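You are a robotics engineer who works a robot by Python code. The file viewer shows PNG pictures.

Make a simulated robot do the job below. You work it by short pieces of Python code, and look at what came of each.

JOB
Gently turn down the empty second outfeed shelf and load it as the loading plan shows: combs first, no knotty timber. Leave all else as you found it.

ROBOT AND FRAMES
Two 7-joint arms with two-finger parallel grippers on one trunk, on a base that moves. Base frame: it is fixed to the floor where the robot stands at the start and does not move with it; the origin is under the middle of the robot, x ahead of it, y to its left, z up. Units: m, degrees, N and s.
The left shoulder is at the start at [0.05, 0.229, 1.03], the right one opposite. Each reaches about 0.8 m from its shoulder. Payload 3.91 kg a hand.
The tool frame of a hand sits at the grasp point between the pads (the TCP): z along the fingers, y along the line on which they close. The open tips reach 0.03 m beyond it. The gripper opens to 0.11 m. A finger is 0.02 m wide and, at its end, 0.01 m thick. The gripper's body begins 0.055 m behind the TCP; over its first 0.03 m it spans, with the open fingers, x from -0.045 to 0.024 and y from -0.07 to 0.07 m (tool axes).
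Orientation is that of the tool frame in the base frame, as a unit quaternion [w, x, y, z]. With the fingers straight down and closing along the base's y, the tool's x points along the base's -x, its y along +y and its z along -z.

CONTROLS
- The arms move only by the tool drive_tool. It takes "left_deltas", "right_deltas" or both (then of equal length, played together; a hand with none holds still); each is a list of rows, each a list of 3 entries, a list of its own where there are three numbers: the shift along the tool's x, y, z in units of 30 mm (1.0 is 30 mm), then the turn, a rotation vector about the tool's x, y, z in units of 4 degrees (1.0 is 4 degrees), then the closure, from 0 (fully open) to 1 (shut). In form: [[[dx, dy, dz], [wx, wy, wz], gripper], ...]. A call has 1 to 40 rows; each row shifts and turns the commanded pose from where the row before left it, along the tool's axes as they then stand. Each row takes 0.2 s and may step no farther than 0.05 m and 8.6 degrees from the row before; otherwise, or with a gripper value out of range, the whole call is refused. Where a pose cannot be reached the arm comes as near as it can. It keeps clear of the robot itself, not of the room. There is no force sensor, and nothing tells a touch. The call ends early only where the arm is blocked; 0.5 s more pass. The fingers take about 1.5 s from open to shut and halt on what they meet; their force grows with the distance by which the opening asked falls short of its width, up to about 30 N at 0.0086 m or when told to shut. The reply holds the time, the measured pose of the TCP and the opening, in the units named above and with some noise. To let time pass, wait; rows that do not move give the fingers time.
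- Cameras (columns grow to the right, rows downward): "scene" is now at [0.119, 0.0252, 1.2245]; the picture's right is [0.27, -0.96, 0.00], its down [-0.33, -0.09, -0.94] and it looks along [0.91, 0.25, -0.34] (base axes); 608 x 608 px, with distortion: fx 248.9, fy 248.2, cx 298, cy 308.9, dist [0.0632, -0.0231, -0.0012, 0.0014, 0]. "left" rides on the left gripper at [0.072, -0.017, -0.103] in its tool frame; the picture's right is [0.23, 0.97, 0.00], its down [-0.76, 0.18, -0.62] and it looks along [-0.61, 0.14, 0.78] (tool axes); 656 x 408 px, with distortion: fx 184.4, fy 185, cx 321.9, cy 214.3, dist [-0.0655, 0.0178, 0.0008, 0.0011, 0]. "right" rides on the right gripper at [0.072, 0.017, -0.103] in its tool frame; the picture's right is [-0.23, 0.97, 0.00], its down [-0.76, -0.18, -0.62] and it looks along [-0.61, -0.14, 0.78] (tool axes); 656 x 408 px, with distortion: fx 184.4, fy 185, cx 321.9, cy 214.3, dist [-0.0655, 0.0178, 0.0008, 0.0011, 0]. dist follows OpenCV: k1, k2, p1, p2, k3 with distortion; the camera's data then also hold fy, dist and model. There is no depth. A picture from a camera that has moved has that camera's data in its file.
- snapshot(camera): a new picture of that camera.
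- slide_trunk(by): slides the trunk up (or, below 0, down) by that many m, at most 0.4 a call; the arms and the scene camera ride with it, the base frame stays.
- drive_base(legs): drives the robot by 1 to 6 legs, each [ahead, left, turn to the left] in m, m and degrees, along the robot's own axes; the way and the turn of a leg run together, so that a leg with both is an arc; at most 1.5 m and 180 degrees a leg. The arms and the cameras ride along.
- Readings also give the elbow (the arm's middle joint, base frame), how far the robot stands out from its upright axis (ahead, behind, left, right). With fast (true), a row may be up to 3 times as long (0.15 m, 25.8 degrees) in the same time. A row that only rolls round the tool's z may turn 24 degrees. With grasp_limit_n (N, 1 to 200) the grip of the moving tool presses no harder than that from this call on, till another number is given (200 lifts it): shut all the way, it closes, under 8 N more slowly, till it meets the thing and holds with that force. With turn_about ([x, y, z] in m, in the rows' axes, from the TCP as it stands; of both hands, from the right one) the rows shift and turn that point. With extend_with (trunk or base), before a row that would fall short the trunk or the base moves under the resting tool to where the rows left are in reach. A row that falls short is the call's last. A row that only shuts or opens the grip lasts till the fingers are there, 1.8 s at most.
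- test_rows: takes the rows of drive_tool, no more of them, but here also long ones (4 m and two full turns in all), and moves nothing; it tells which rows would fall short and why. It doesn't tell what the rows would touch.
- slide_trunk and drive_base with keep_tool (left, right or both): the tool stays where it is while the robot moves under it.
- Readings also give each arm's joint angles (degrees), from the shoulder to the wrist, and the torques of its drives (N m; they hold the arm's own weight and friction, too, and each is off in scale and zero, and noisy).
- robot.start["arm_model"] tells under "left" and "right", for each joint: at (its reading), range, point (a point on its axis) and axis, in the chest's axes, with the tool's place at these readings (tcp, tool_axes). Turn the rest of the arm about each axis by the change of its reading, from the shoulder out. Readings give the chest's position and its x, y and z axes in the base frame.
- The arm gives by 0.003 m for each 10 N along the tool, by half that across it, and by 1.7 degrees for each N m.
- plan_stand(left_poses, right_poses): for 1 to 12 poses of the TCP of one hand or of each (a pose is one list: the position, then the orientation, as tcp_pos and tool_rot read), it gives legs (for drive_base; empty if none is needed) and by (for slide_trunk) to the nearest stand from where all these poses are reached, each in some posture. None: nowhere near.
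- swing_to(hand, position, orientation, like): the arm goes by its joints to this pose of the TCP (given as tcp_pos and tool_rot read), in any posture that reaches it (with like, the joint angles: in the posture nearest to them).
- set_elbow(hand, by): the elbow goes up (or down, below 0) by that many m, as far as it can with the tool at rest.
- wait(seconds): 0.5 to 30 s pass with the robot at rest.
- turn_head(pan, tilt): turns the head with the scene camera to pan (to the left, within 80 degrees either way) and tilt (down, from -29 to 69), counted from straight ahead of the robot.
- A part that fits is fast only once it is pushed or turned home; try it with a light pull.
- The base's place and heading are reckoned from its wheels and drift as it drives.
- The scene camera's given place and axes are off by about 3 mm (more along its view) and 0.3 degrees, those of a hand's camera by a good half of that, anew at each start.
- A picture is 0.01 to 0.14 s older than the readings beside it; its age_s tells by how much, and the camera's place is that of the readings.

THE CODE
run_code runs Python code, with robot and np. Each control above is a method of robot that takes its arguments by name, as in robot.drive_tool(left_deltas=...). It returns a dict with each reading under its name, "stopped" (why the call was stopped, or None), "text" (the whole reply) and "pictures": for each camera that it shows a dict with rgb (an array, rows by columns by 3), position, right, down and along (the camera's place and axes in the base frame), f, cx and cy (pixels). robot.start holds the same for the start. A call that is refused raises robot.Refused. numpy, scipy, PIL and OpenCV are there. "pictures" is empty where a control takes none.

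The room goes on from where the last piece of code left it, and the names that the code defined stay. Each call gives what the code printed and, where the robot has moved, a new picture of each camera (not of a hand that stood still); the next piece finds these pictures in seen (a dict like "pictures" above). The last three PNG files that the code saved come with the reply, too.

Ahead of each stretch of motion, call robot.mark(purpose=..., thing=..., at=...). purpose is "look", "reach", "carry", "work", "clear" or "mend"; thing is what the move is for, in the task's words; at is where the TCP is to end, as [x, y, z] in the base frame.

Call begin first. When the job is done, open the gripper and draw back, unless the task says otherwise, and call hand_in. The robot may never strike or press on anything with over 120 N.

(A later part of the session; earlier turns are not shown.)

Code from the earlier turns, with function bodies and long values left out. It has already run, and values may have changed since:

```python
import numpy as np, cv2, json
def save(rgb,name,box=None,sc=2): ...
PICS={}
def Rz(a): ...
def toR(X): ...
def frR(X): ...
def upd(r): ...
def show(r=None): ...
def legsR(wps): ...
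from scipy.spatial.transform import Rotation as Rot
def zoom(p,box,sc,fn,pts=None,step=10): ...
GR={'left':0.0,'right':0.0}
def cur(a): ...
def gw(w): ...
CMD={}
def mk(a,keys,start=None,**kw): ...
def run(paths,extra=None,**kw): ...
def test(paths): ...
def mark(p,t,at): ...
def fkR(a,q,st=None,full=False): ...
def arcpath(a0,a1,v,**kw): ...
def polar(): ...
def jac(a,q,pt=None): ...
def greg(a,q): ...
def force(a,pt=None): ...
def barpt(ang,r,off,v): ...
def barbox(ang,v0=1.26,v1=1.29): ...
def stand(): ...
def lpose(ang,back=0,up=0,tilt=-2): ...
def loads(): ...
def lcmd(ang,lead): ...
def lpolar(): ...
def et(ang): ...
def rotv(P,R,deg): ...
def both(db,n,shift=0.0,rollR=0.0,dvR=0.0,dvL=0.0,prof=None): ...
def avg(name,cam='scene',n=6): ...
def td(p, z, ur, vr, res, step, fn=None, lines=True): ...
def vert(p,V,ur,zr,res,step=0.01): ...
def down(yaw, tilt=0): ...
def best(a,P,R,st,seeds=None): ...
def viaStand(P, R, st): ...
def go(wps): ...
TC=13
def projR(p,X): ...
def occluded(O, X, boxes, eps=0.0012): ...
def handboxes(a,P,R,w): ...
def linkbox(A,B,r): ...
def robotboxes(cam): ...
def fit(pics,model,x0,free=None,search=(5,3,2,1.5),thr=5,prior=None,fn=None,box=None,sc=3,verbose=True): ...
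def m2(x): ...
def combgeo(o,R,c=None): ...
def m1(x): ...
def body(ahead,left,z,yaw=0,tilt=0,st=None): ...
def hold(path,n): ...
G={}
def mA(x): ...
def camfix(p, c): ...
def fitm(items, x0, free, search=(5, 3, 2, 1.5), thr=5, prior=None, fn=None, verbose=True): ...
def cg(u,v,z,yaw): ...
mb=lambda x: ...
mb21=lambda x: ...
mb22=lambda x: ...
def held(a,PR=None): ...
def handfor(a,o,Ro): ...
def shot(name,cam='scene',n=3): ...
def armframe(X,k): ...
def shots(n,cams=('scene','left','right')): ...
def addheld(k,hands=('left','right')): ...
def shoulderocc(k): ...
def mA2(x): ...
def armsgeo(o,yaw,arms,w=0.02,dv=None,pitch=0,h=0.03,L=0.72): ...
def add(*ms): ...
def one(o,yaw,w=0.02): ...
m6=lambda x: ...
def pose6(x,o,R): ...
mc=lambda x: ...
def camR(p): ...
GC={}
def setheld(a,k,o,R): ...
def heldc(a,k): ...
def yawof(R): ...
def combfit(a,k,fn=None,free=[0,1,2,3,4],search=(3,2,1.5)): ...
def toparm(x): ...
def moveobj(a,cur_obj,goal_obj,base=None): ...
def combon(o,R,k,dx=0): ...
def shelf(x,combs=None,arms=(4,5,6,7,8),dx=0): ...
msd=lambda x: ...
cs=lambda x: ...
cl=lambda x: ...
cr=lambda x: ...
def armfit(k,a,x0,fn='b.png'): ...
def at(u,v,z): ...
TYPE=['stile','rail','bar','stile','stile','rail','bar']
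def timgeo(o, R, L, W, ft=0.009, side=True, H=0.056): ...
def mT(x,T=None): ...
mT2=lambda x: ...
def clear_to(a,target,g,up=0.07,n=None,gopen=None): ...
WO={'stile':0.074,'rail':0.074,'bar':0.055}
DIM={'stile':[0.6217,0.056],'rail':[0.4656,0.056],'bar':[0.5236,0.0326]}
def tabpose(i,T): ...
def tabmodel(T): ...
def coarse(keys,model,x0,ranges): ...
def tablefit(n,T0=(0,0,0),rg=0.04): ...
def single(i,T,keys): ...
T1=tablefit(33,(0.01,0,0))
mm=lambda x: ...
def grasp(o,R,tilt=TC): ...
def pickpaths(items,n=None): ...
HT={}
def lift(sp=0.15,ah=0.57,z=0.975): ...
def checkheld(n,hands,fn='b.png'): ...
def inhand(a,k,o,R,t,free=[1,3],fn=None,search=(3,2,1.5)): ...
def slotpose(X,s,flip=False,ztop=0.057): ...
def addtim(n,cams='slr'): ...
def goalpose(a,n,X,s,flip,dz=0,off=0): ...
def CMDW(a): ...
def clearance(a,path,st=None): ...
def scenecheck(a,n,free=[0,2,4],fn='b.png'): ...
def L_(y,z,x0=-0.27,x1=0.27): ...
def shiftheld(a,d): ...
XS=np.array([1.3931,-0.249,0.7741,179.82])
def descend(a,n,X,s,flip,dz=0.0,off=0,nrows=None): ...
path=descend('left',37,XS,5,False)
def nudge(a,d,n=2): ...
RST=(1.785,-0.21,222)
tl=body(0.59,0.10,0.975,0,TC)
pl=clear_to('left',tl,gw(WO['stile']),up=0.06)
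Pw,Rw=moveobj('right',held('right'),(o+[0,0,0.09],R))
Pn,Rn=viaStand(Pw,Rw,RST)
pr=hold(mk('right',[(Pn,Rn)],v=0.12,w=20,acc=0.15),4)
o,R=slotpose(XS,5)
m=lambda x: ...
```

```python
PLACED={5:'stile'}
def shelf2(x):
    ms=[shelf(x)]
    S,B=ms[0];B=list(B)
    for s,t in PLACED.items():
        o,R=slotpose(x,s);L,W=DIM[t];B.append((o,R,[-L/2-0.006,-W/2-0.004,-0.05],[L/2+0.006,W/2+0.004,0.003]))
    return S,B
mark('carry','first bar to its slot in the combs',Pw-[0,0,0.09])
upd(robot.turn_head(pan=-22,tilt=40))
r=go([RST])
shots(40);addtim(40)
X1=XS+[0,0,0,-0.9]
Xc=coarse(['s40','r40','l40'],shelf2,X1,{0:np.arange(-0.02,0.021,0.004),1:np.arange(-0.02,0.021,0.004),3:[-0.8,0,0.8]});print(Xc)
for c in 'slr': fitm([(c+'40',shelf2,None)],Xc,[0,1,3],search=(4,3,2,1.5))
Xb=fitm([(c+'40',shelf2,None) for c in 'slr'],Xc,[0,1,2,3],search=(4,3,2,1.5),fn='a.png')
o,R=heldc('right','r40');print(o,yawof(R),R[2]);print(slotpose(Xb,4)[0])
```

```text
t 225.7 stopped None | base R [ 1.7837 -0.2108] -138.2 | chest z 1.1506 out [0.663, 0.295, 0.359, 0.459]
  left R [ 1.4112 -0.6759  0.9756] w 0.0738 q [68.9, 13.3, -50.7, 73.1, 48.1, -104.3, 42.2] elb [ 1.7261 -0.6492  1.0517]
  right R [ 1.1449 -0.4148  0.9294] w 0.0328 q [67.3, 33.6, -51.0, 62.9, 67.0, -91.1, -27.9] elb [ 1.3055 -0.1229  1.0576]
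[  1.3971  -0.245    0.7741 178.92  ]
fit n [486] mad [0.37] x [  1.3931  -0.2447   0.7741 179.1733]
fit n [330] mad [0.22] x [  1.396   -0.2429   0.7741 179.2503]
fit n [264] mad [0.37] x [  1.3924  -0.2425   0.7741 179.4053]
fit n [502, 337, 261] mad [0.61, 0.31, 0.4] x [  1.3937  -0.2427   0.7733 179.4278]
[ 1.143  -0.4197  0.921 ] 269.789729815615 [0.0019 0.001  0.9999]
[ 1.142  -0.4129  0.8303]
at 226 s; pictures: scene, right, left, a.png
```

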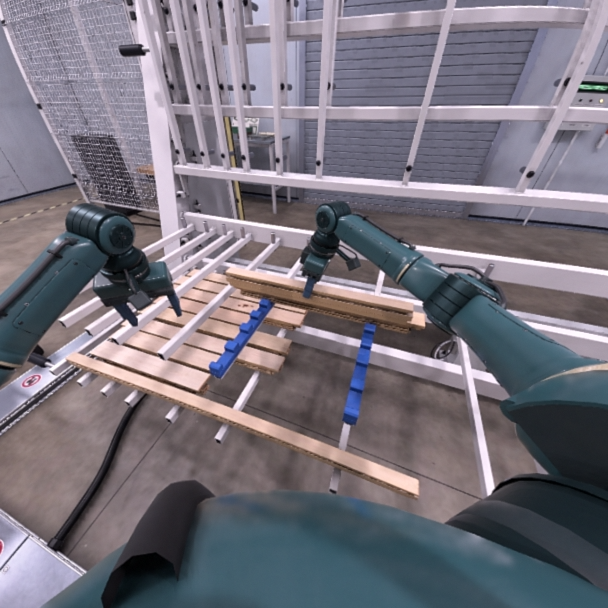

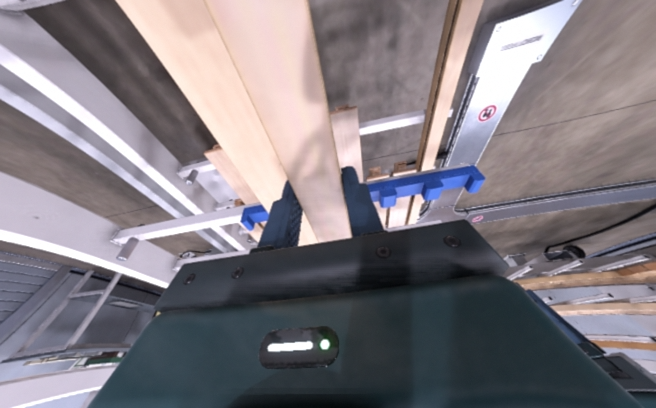

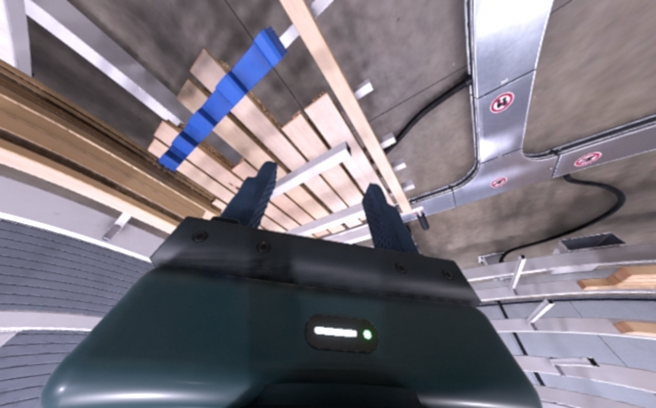

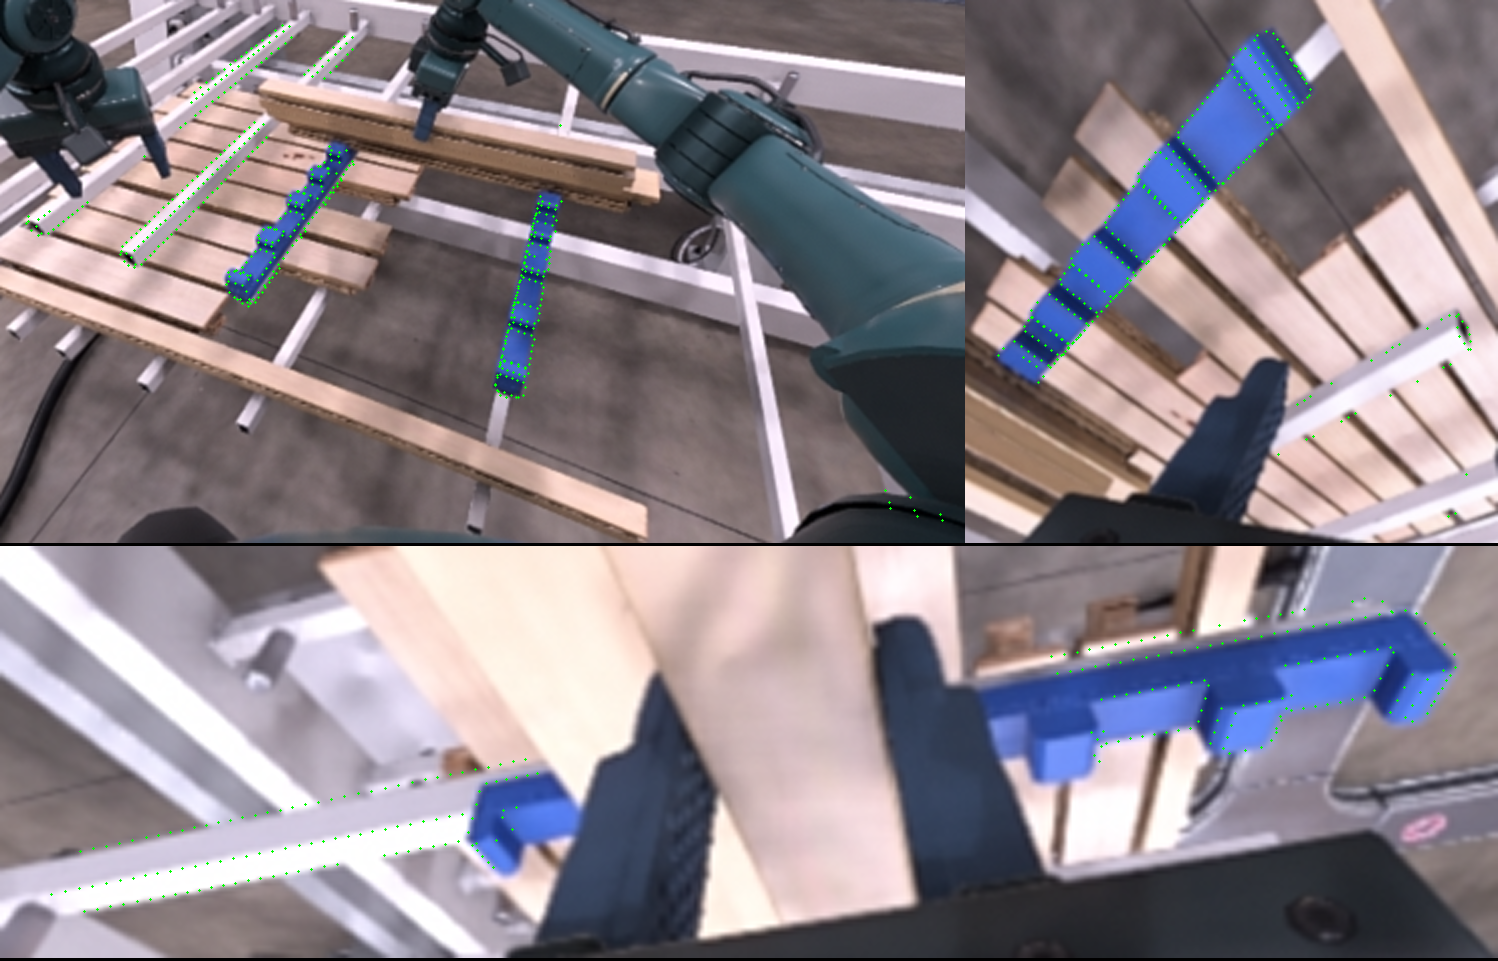

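```python
Xr=fitm([('r40',shelf2,None)],Xb,[0,1,2,3],search=(3,2,1.5));Xr3=fitm([('r40',shelf2,None)],Xc,[0,1,3],search=(4,3,2,1.5))
o,R=heldc('right','r40')
PICS['tmp']=dict(PICS['r40']);PICS['tmp']['occ']=PICS['r40']['occ0']
z=fitm([('tmp',lambda x:timgeo(*pose6(x,o,R),*DIM['bar']),None)],[0]*6,[1,3],search=(3,2,1.5));ob,Rb=pose6(z,o,R);print('bar',ob,yawof(Rb))
for X in (Xr,Xr3,Xb): print(slotpose(X,4)[0],X[3]+90)
o5,R5=slotpose(Xb,5,True)
for k in('r40','s40'):
    z=fitm([(k,lambda x:timgeo(*pose6(x,o5,R5),*DIM['stile']),None)],[0,-0.002,0,0,0,0],[1,3],search=(4,3,2,1.5),fn='a.png' if k=='r40' else None);q=pose6(z,o5,R5);print(k,'stile',q[0],yawof(q[1]))
z=scenecheck('right',40,[0,2,4])
z=scenecheck('right',40,[0,1,3],None)
```

```text
fit n [261] mad [0.3] x [  1.3933  -0.2438   0.7729 179.3912]
fit n [264] mad [0.37] x [  1.3924  -0.2425   0.7741 179.4053]
fit n [135] mad [0.35] x [0.     0.0002 0.     0.1378 0.     0.    ]
bar [ 1.1432 -0.4197  0.921 ] 269.92749860587423
[ 1.1415 -0.4139  0.8299] 269.3912393275982
[ 1.1406 -0.4126  0.8311] 269.40527891452155
[ 1.142  -0.4129  0.8303] 269.42775199498067
fit n [88] mad [0.09] x [ 0.     -0.0028  0.      0.3887  0.      0.    ]
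r40 stile [ 1.0685 -0.4122  0.8303] 269.8164279542327
fit n [3] mad [0.02] x [0.     0.0017 0.     1.577  0.     0.    ]
s40 stile [ 1.0729 -0.4122  0.8303] 271.00471795722615
scene: d mm [-2.6  0.   0.9] yaw pitch [0.   0.16]
scene: d mm [-2.4 -1.2  0. ] yaw pitch [0.22 0.  ]
at 226 s; pictures: a.png, b.png
```

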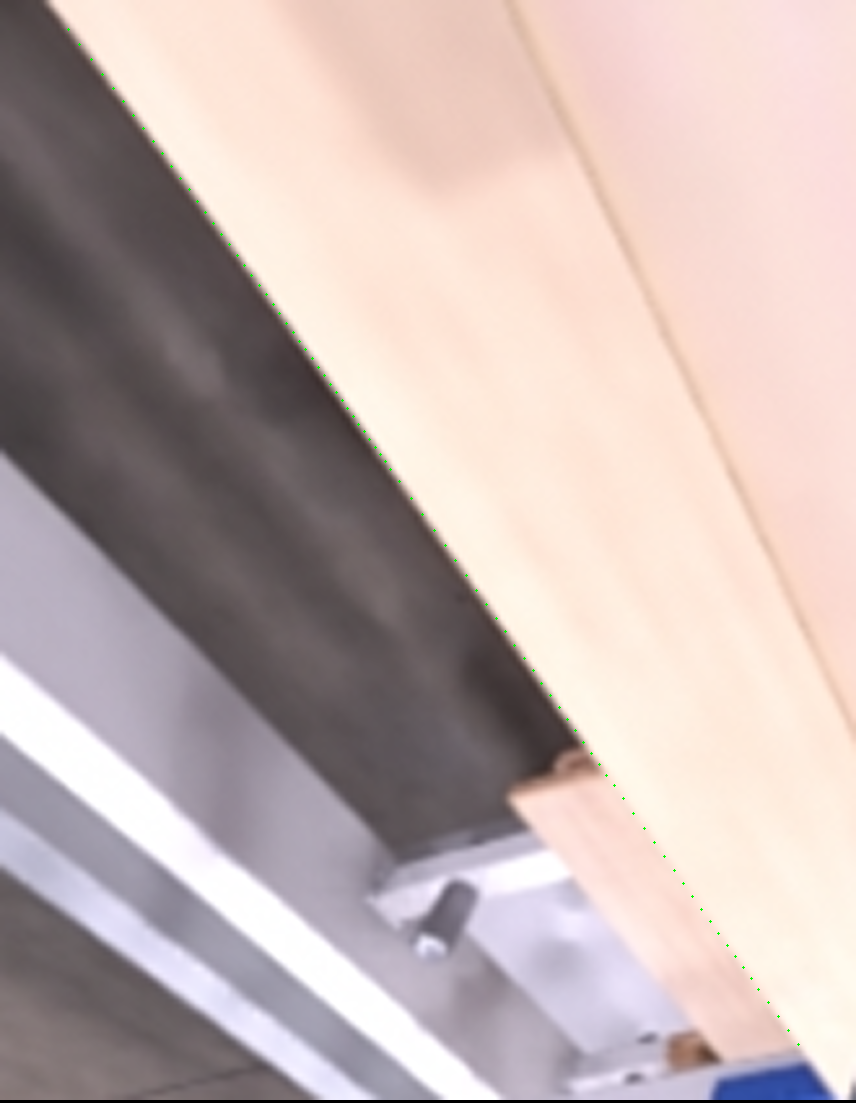

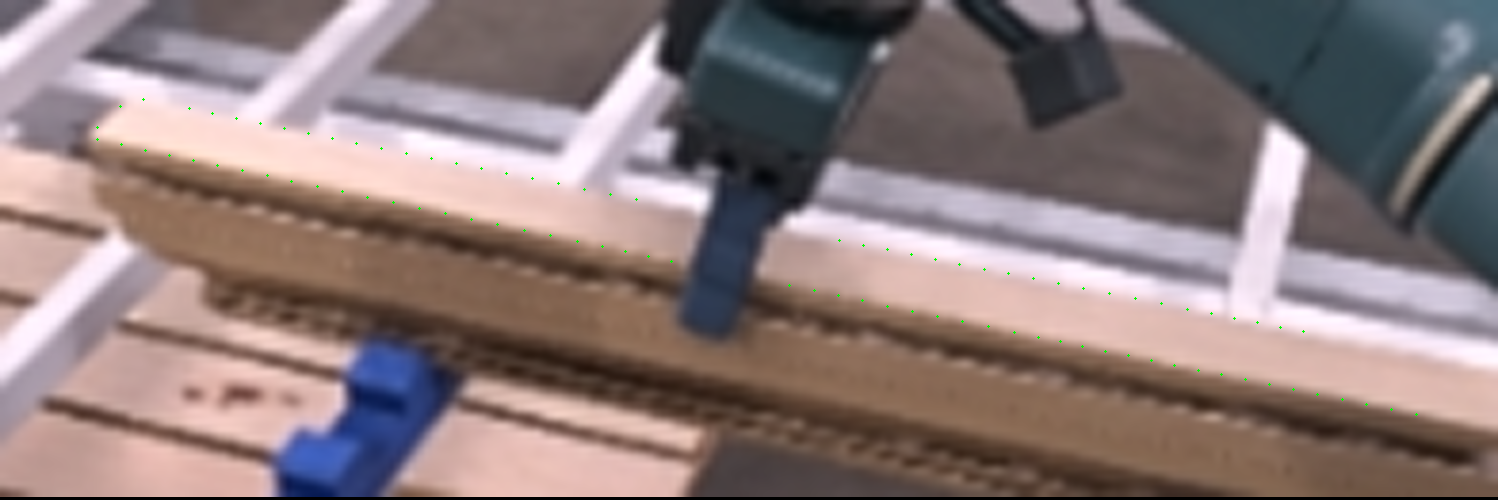

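```python
setheld('right','r40',ob,Rb);shiftheld('right',[-0.0025,0,0])
XS=np.array([1.3933,-0.2435,0.7738,179.38])
loads()
path=descend('right',40,XS,4,True,dz=0.006);print(len(path))
r=run({'right':path});loads()
shots(41,('scene','right'))
o,R=heldc('right','r41');print(o,yawof(R),R[2])
zoom('s41',(210,260,440,380),6.5,'a.png')
```

```text
R [ 0.2 -0.1  3.3] 3.3  L [0.2 0.2 0. ] 0.3 | tq [17.19, 2.18, 5.73, 3.73, 0.23, 0.39, -0.07] [16.07, -0.94, 4.88, 2.5, -0.1, 0.11, 0.09]
move mm [  5.7   1.3 -83.2] rot [ 0.1   0.06 -0.55]
10
right rows 9 err mm [-277.1 -772.3   -0.5] deg [-0.2  0.1 74.6]
t 227.9 stopped None | base R [ 1.7837 -0.2109] -138.2 | chest z 1.1506 out [0.659, 0.295, 0.359, 0.454]
  left R [ 1.4114 -0.6762  0.9756] w 0.0738 q [68.9, 13.2, -50.7, 73.0, 48.1, -104.3, 42.2] elb [ 1.7211 -0.6507  1.05  ]
  right R [ 1.1444 -0.4097  0.8457] w 0.0328 q [59.7, 32.6, -51.6, 59.5, 64.5, -82.0, -30.5] elb [ 1.3167 -0.1169  1.0237]
   R [ 0.1 -0.   3.2] 3.2  L [0.1 0.2 0. ] 0.2 | tq [16.88, 2.47, 5.33, 3.95, 0.15, 0.33, -0.03] [16.04, -0.51, 5.08, 2.55, -0.04, 0.17, 0.03]
[ 1.1437 -0.4119  0.8371] 269.29663998472233 [ 0.0037 -0.0004  1.    ]
at 228 s; pictures: scene, right, a.png
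```

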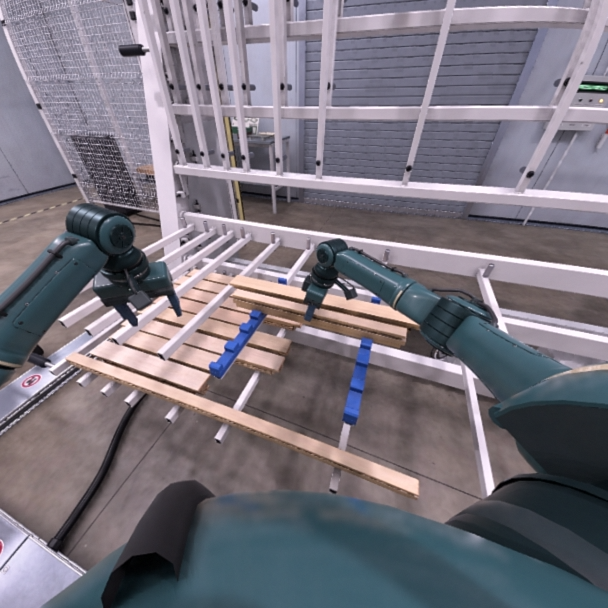

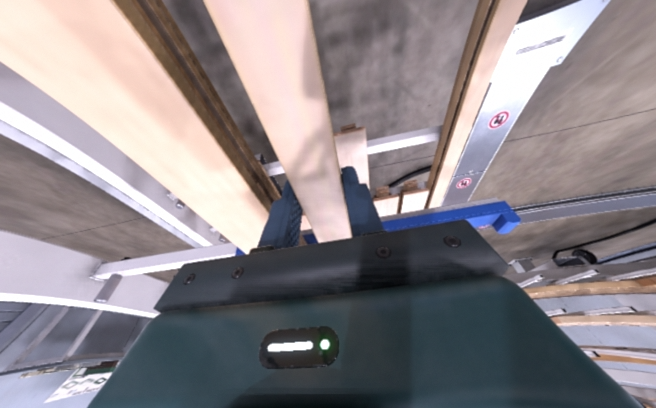

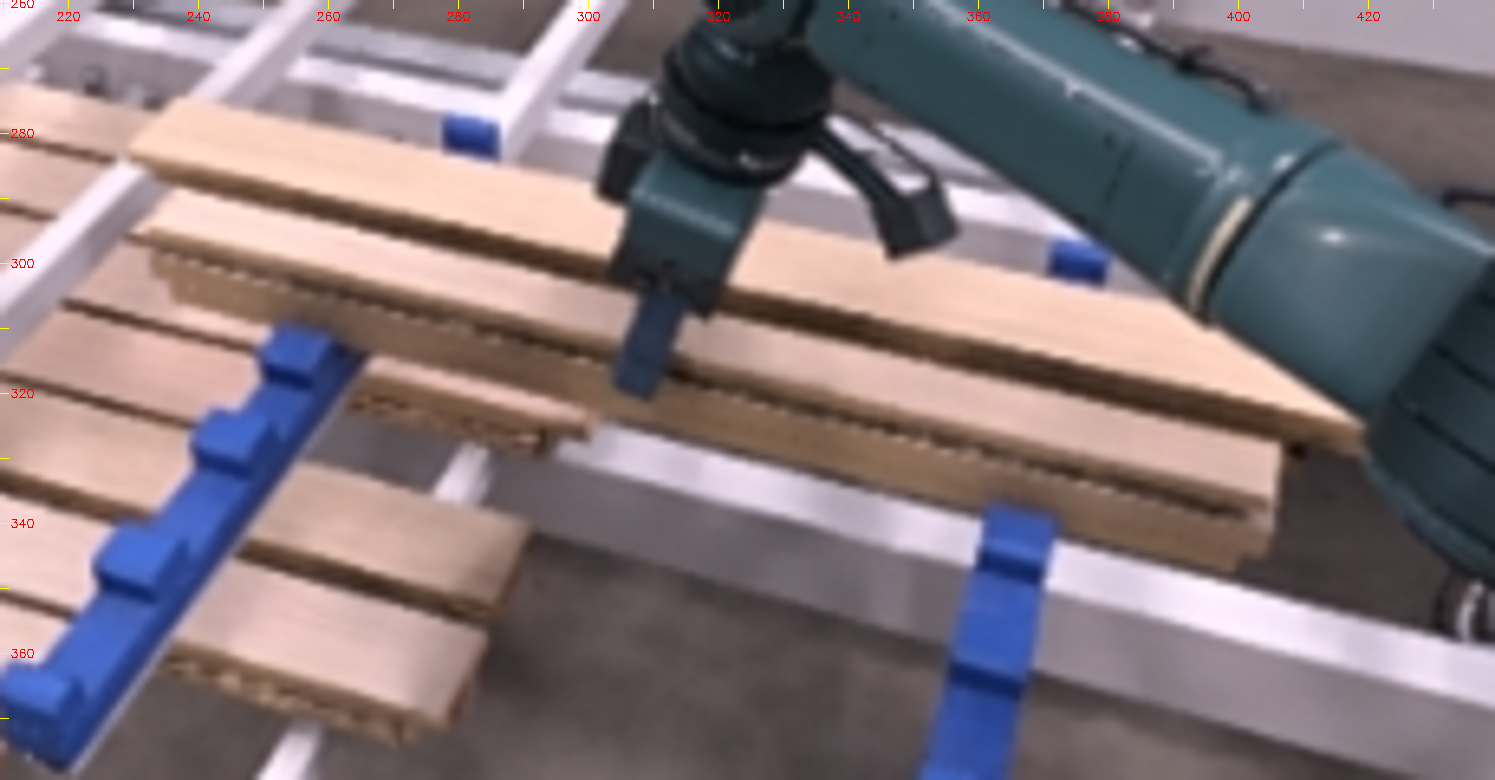

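```python
def go(wps):
    r=robot.drive_base(legs=legsR(wps));show(r)
    for a in('left','right'): CMD[a]=cur(a)
    return r
for a in('left','right'): CMD[a]=cur(a)
r=nudge('right',[-0.0015,-0.001,-0.0085],n=3);loads()
```

```text
right rows 3 err mm [1.5 0.2 2. ] deg [ 0.2 -0.   0. ]
t 228.8 stopped None | base R [ 1.7837 -0.2109] -138.2 | chest z 1.1507 out [0.661, 0.295, 0.359, 0.451]
  left R [ 1.4116 -0.6761  0.9759] w 0.0738 q [68.9, 13.2, -50.7, 73.0, 48.1, -104.3, 42.2] elb [ 1.7211 -0.6507  1.05  ]
  right R [ 1.1443 -0.4105  0.8392] w 0.0328 q [59.5, 32.1, -51.7, 58.1, 64.2, -81.3, -31.3] elb [ 1.3153 -0.1192  1.0206]
   R [-0.1 -0.9 -0.2] 0.9  L [-0.4 -0.2 -0.8] 1.0 | tq [15.57, 1.73, 4.48, 3.06, 0.16, 0.33, -0.12] [15.64, -0.32, 5.05, 2.31, -0.06, 0.24, 0.05]
at 229 s; pictures: scene, right
```

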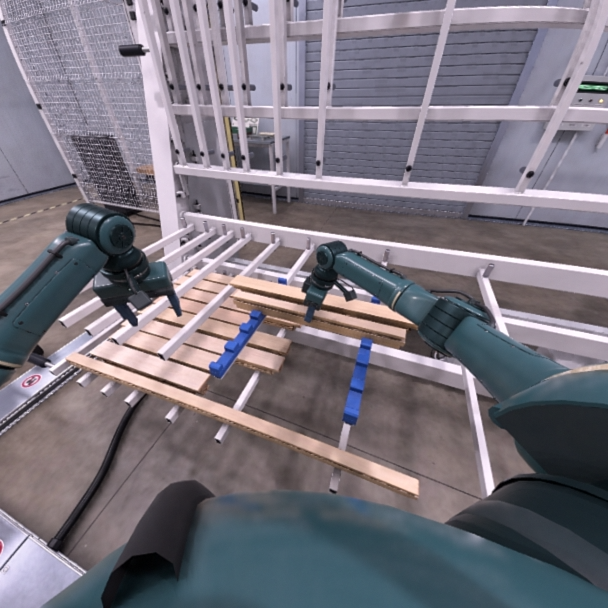

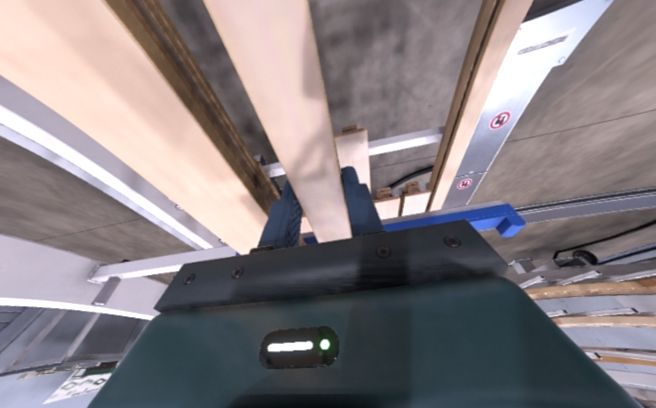

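```python
tr=body(0.59,-0.10,0.975,0,TC)
pr=clear_to('right',tr,gw(WO['bar']),up=0.05,gopen=gw(0.041))
mark('clear','first bar',tr[0])
r=run({'right':pr})
HOLD=[];PLACED[4]='bar'
shots(42)
def placedfit(keys,X,slots,fn='a.png',free=[0,1,2,3]):
    for s in slots:
        o,R=slotpose(X,s);m=lambda x:timgeo(*pose6(x,o,R),*DIM[PLACED[s]])
        z=fitm([(k,m,None) for k in keys],[0]*6,free,search=(3,2,1.5),fn=fn if s==slots[0] else None,verbose=False);print('slot',s,PLACED[s],'d along,across,up mm',np.round(z[:3]*1000,1),'yaw',round(z[3],2))
Xb=fitm([(c+'42',shelf2,None) for c in 'slr'],XS,[0,1,2,3],search=(3,2,1.5))
placedfit(['s42','r42','l42'],Xb,[4,5])
td('s35',0.0,(1.4,3.2),(-0.2,1.5),0.002,0.2,'b.png')
save(PICS['s35']['rgb'],'c.png',sc=1.8)
```

```text
right rows 11 err mm [ 0.1 -0.2 -1.5] deg [0.1 0.3 0.2]
t 232.3 stopped None | base R [ 1.7837 -0.2109] -138.2 | chest z 1.1495 out [0.623, 0.295, 0.359, 0.364]
  left R [ 1.4116 -0.6761  0.9758] w 0.0738 q [68.7, 13.3, -50.8, 73.1, 48.0, -104.1, 42.2] elb [ 1.7256 -0.6511  1.0505]
  right R [ 1.2773 -0.5298  0.9735] w 0.055 q [69.9, 14.3, -53.0, 72.5, 50.0, -102.6, 42.6] elb [ 1.3401 -0.2204  1.0579]
fit n [397, 346, 605] mad [0.8, 0.79, 0.37] x [  1.3934  -0.2416   0.772  179.5654]
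slot 4 bar d along,across,up mm [ 9.8 -7.8  8.4] yaw -0.1
slot 5 stile d along,across,up mm [-136.5   -5.5    6. ] yaw 0.14
at 232 s; pictures: scene, right, a.png, b.png, c.png
```

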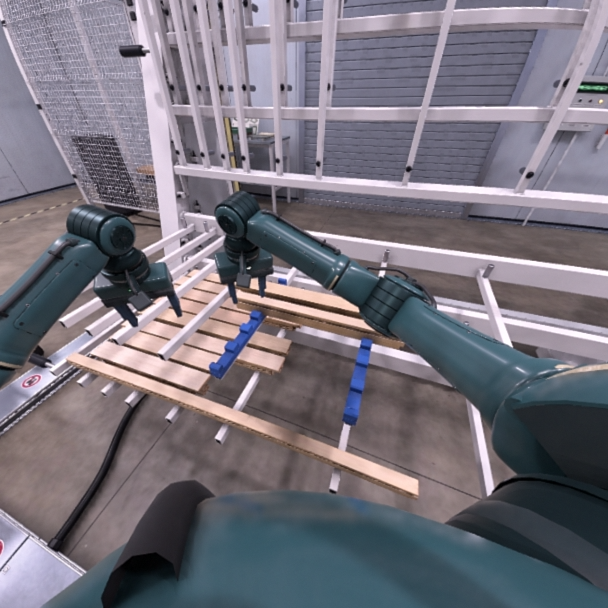

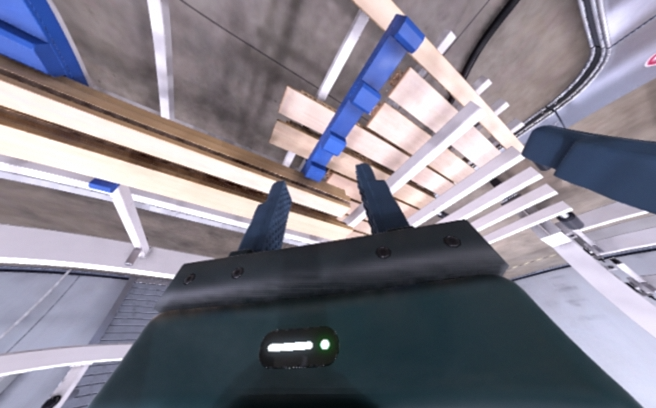

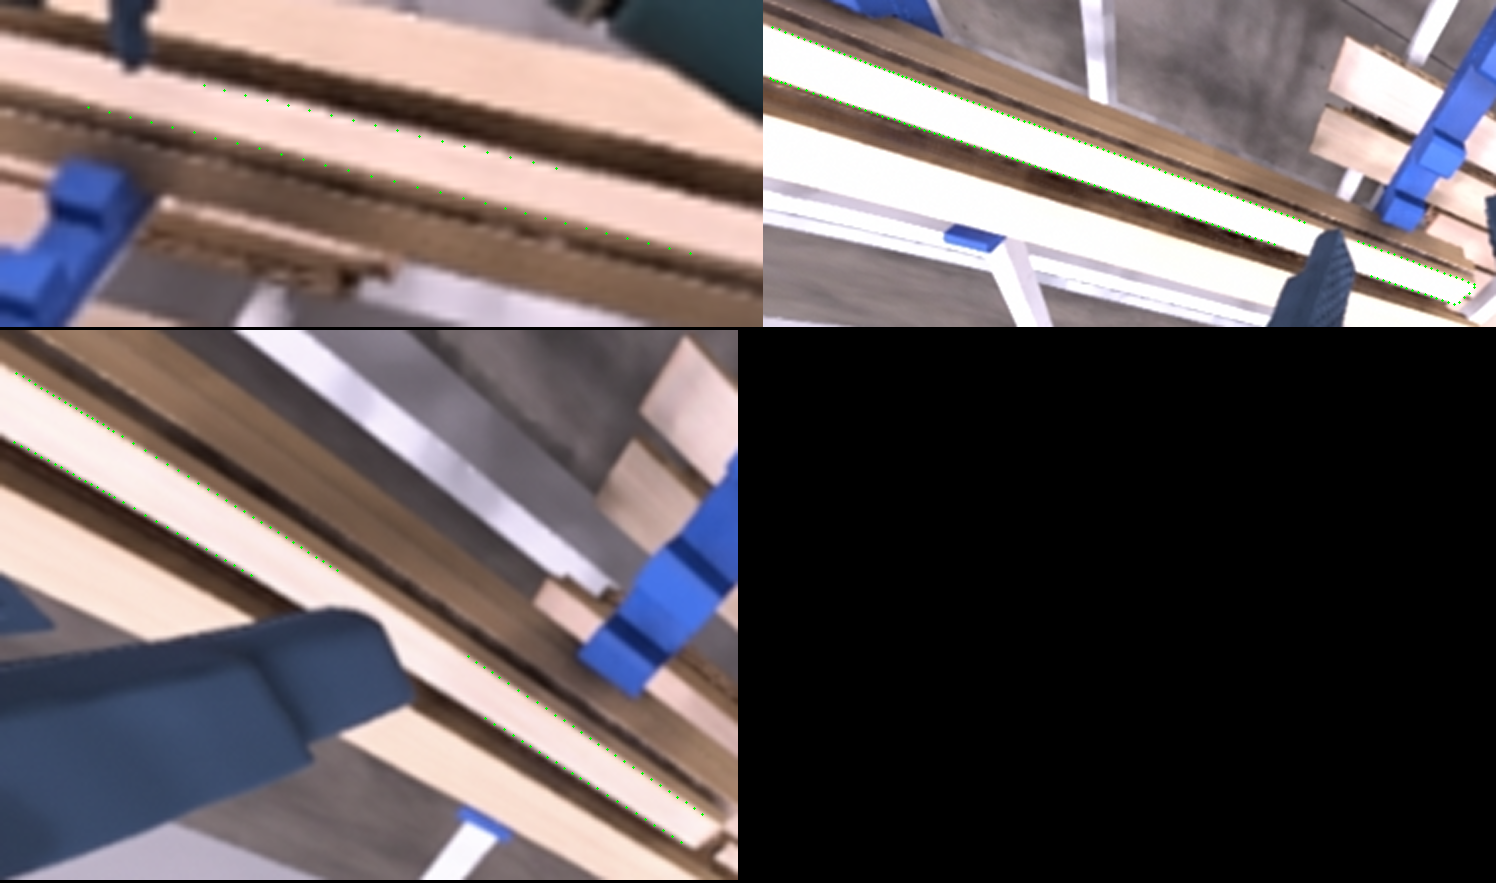

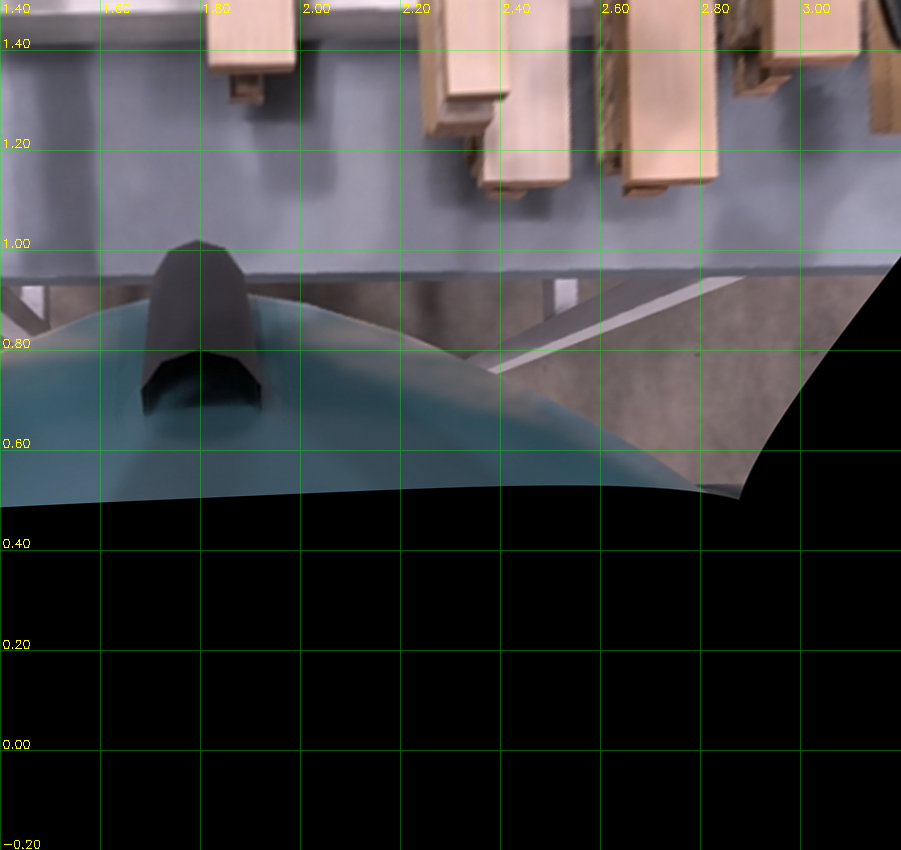

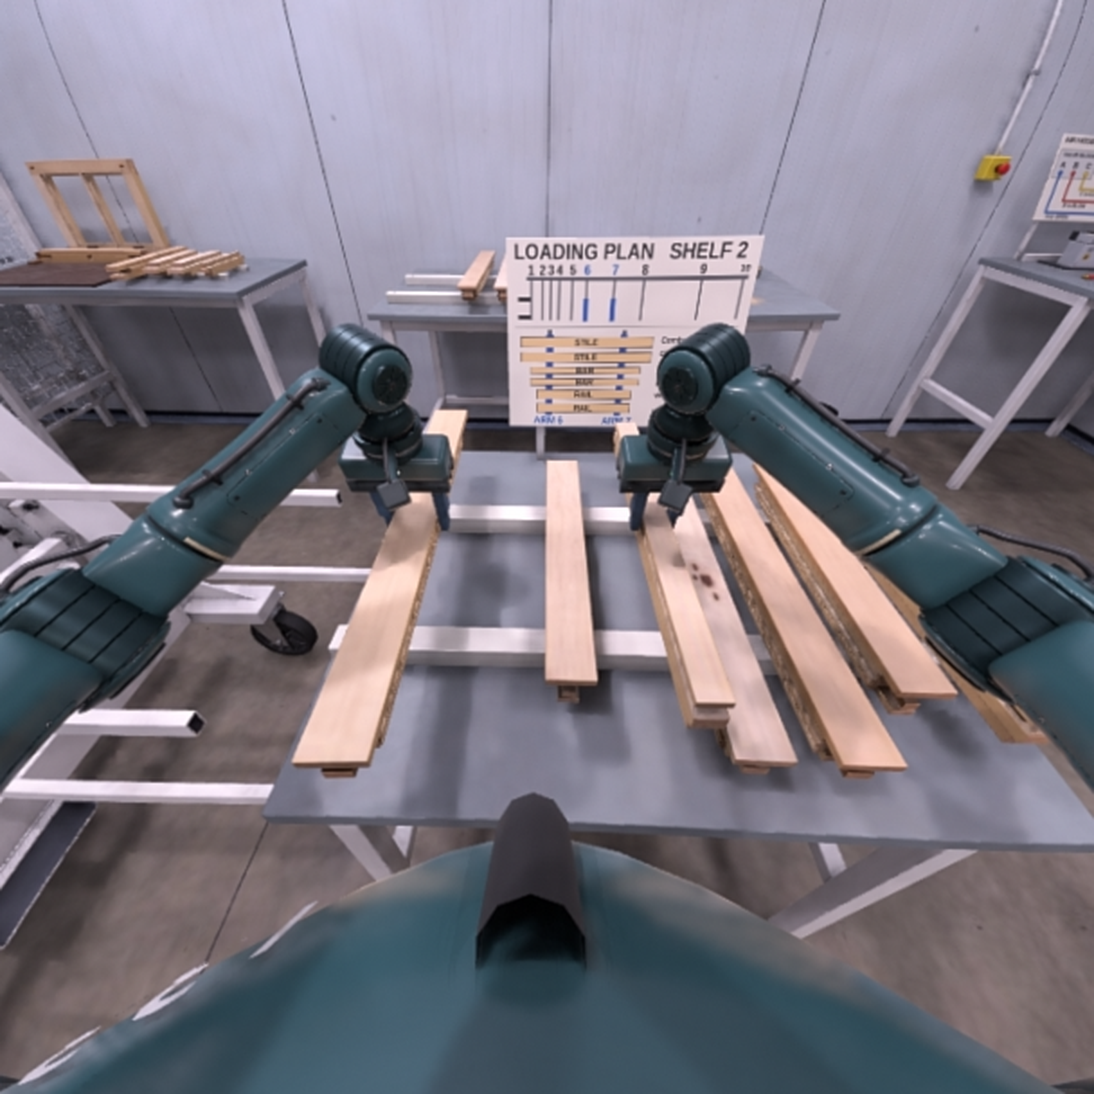

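```python
placedfit(['r42','l42','s42'],Xb,[4,5],free=[1,3],fn=None)
c=[]
for k,p in PICS.items():
    if k[0]=='s' and k[1:].isdigit():
        uv=projR(p,[[2.45,0.35,0.0],[2.45,0.35,0.9]])
        if (uv>20).all() and (uv<588).all(): c.append(k);print(k,np.round(uv).tolist(),np.round(toR(p['position']),2))
k=c[-1];ring=lambda z,r_:frR([[2.21+r_*np.cos(t),0.44+r_*np.sin(t),z] for t in np.linspace(0,6.284,30)])
for k,fn in zip(c[-2:],('a.png','b.png')): zoom(k,(0,0,608,608),1.8,fn,pts=[ring(0,0.3),ring(1.05,0.42)],step=50)
```

```text
slot 4 bar d along,across,up mm [0.  1.1 0. ] yaw -0.6
slot 5 stile d along,across,up mm [0.  2.9 0. ] yaw -0.1
s0 [[256.0, 344.0], [251.0, 257.0]] [ 0.12 -0.01  1.22]
s1 [[520.0, 384.0], [562.0, 268.0]] [0.08 0.07 1.22]
s6 [[430.0, 331.0], [463.0, 223.0]] [0.94 1.93 1.21]
s7 [[133.0, 438.0], [123.0, 322.0]] [0.87 1.86 1.24]
s18 [[343.0, 519.0], [370.0, 371.0]] [2.89 0.71 1.41]
at 232 s; pictures: a.png, b.png
```

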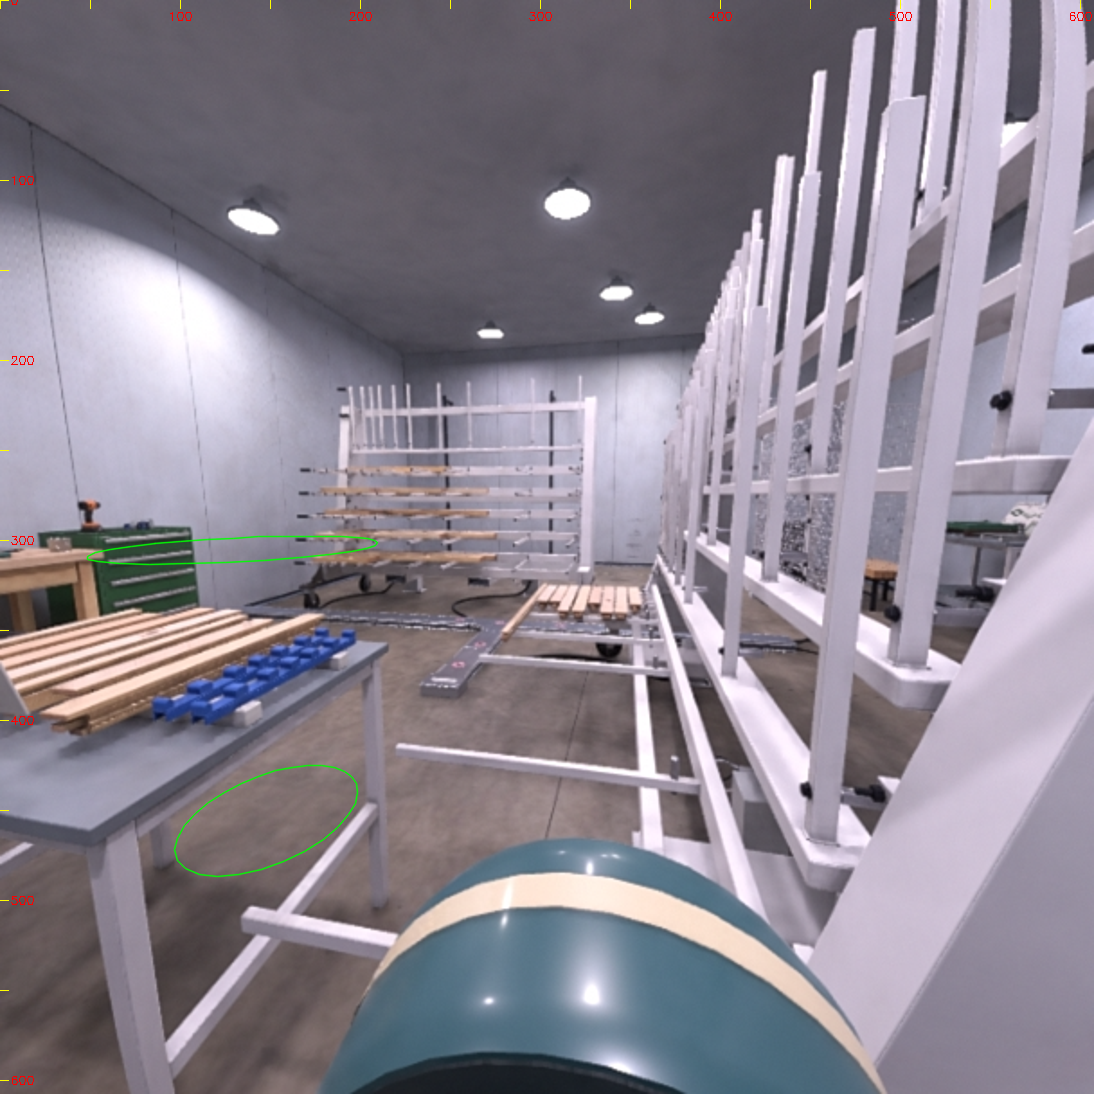

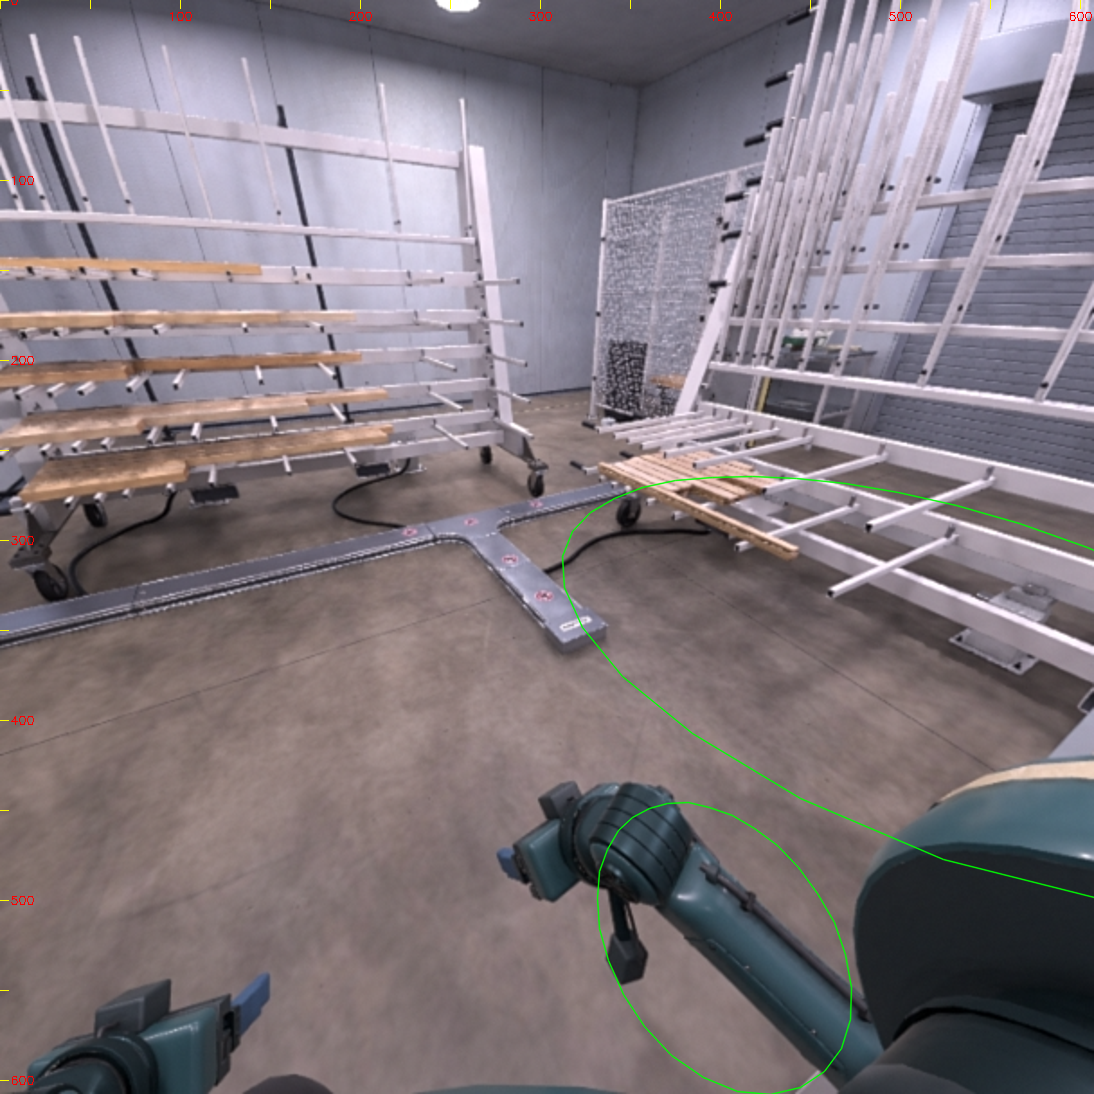

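```python
o4,_=tabpose(4,T1);o6,_=tabpose(6,T1);print(o4,o6,yawof(tabpose(4,T1)[1]),yawof(tabpose(6,T1)[1]))
mark('reach','second stile and second bar',o4+[0,0,0.008])
upd(robot.turn_head(pan=0,tilt=42))
r=go([(1.93,0.06,165),((o4[0]+o6[0])/2+0.008,0.44,91)])
shots(43)
T2=tablefit(43,T1[:3])
```

```text
[2.1177 1.0426 0.8848] [2.3075 1.0447 0.8848] 91.15162474076006 91.27713661260594
t 240.8 stopped None | base R [2.2048 0.425 ] 91.9 | chest z 1.1506 out [0.623, 0.295, 0.358, 0.365]
  left R [2.0888 1.0097 0.9753] w 0.0738 q [68.8, 13.2, -50.8, 73.0, 48.0, -104.1, 42.3] elb [1.9118 0.7533 1.0511]
  right R [2.2881 1.0185 0.9742] w 0.055 q [69.9, 14.3, -53.0, 72.5, 50.0, -102.6, 42.6] elb [2.486  0.7741 1.0555]
coarse [ 0.0173 -0.0122 -0.5306  0.    ]
fit n [358] mad [0.15] x [ 0.0165 -0.0139 -0.5144  0.    ]
fit n [357, 746, 272] mad [0.23, 0.24, 1.46] x [ 0.0166 -0.0142 -0.6305  0.001 ]
at 241 s; pictures: scene, right, left, a.png
```

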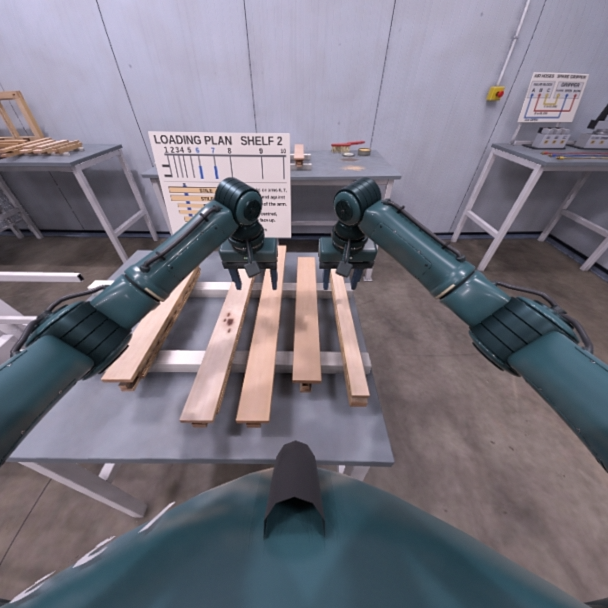

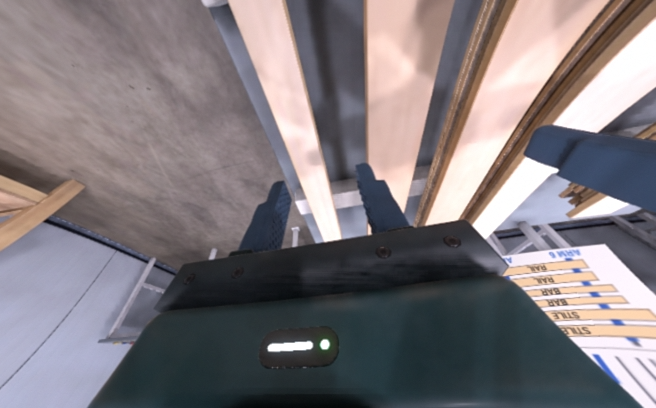

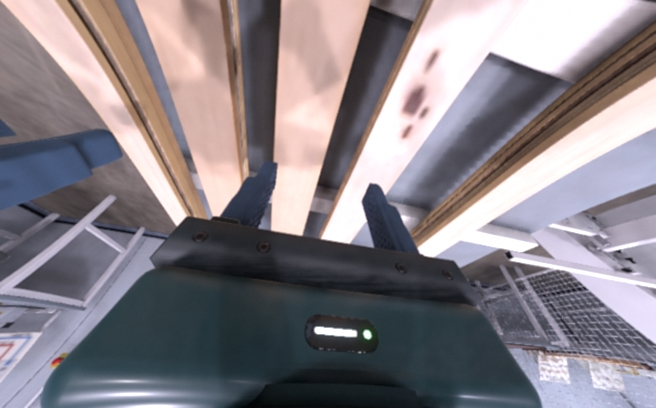

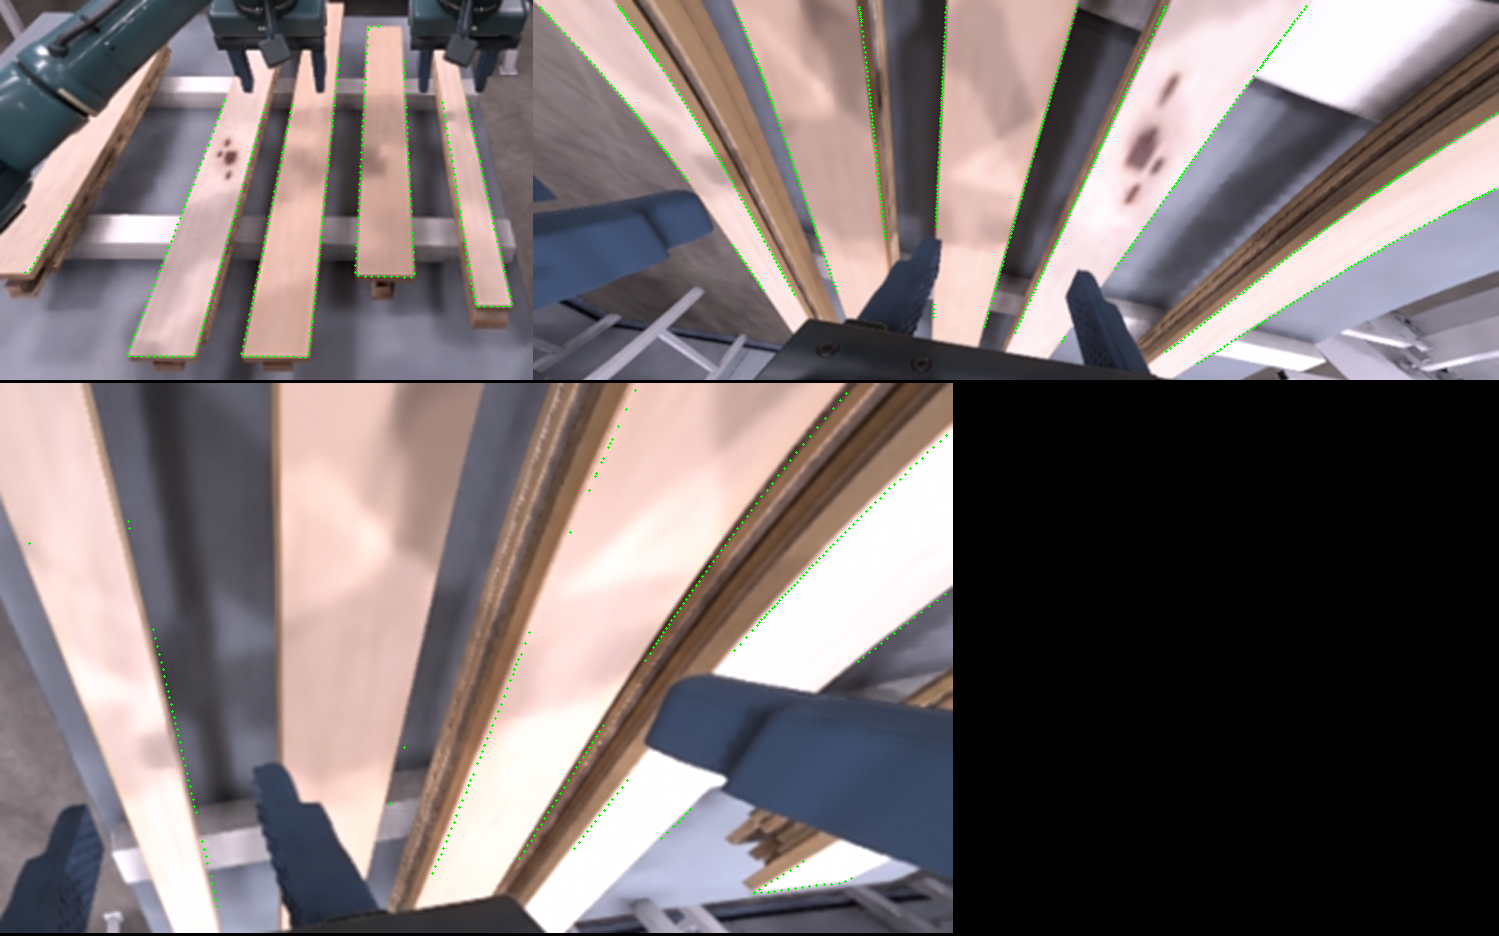

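```python
GC0={a:(GC[a][0].copy(),GC[a][1].copy()) for a in GC}
GC0['left']=(GC['left'][0]+GC['left'][1]@[0.004,0,-0.001],GC['left'][1]);GC0['right']=(GC['right'][0]+GC['right'][1]@[0.0025,0,0],GC['right'][1])
def planpick(n,T,idx):
    items={};goal={}
    for a,i in idx.items():
        k=a[0]+str(n);o,R=tabpose(i,list(T[:3])+[0]);HT[a]=TYPE[i]
        m=lambda x:timgeo(*pose6(x,o,R),*DIM[TYPE[i]])
        z=coarse([k],m,[0]*6,{1:np.arange(-0.006,0.0061,0.001),3:np.arange(-1,1.1,0.5)})
        z=fitm([(k,m,None)],z,[1,3],search=(3,2,1.5),fn='a.png' if a=='left' else 'b.png')
        o,R=pose6(z,o,R);o=o+R@[-0.003,0,0];items[a]=(o,R)
        GC[a]=GC0[a];goal[a]=moveobj(a,heldc(a,k),(o,R))
        Pg,Rg=grasp(o,R);print(a,np.round(o,4),round(yawof(R),2),'goal',goal[a][0],'vs nominal mm',np.round((goal[a][0]-Pg)*1000,1),np.round(np.degrees(Rot.from_matrix(goal[a][1]@Rg.T).as_rotvec()),2))
    ps={a:mk(a,[(P+[0,0,0.045],R),(P,R)],v=0.13,rnd=0.02,vend=0.12,n=8) for a,(P,R) in goal.items()}
    return items,goal,ps
items,goal,ps=planpick(43,T2,{'left':4,'right':6})
test(ps);print(GR)
```

```text
fit n [132] mad [0.1] x [ 0.     -0.0002  0.     -0.2006  0.      0.    ]
left [2.1123 1.0314 0.8856] 90.85 goal [2.1135 1.0289 0.8939] vs nominal mm [1.2 0.5 0.3] [-0.07  0.07  0.09]
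fit n [162] mad [0.12] x [ 0.     -0.0036  0.      0.1119  0.      0.    ]
right [2.3055 1.0333 0.8856] 91.29 goal [2.3049 1.0309 0.8921] vs nominal mm [-0.7  0.6 -1.5] [ 0.1  -0.04 -0.03]
every row is in reach
{'left': 0.32727272727272727, 'right': 0.5}
at 241 s; pictures: scene, a.png, b.png
```

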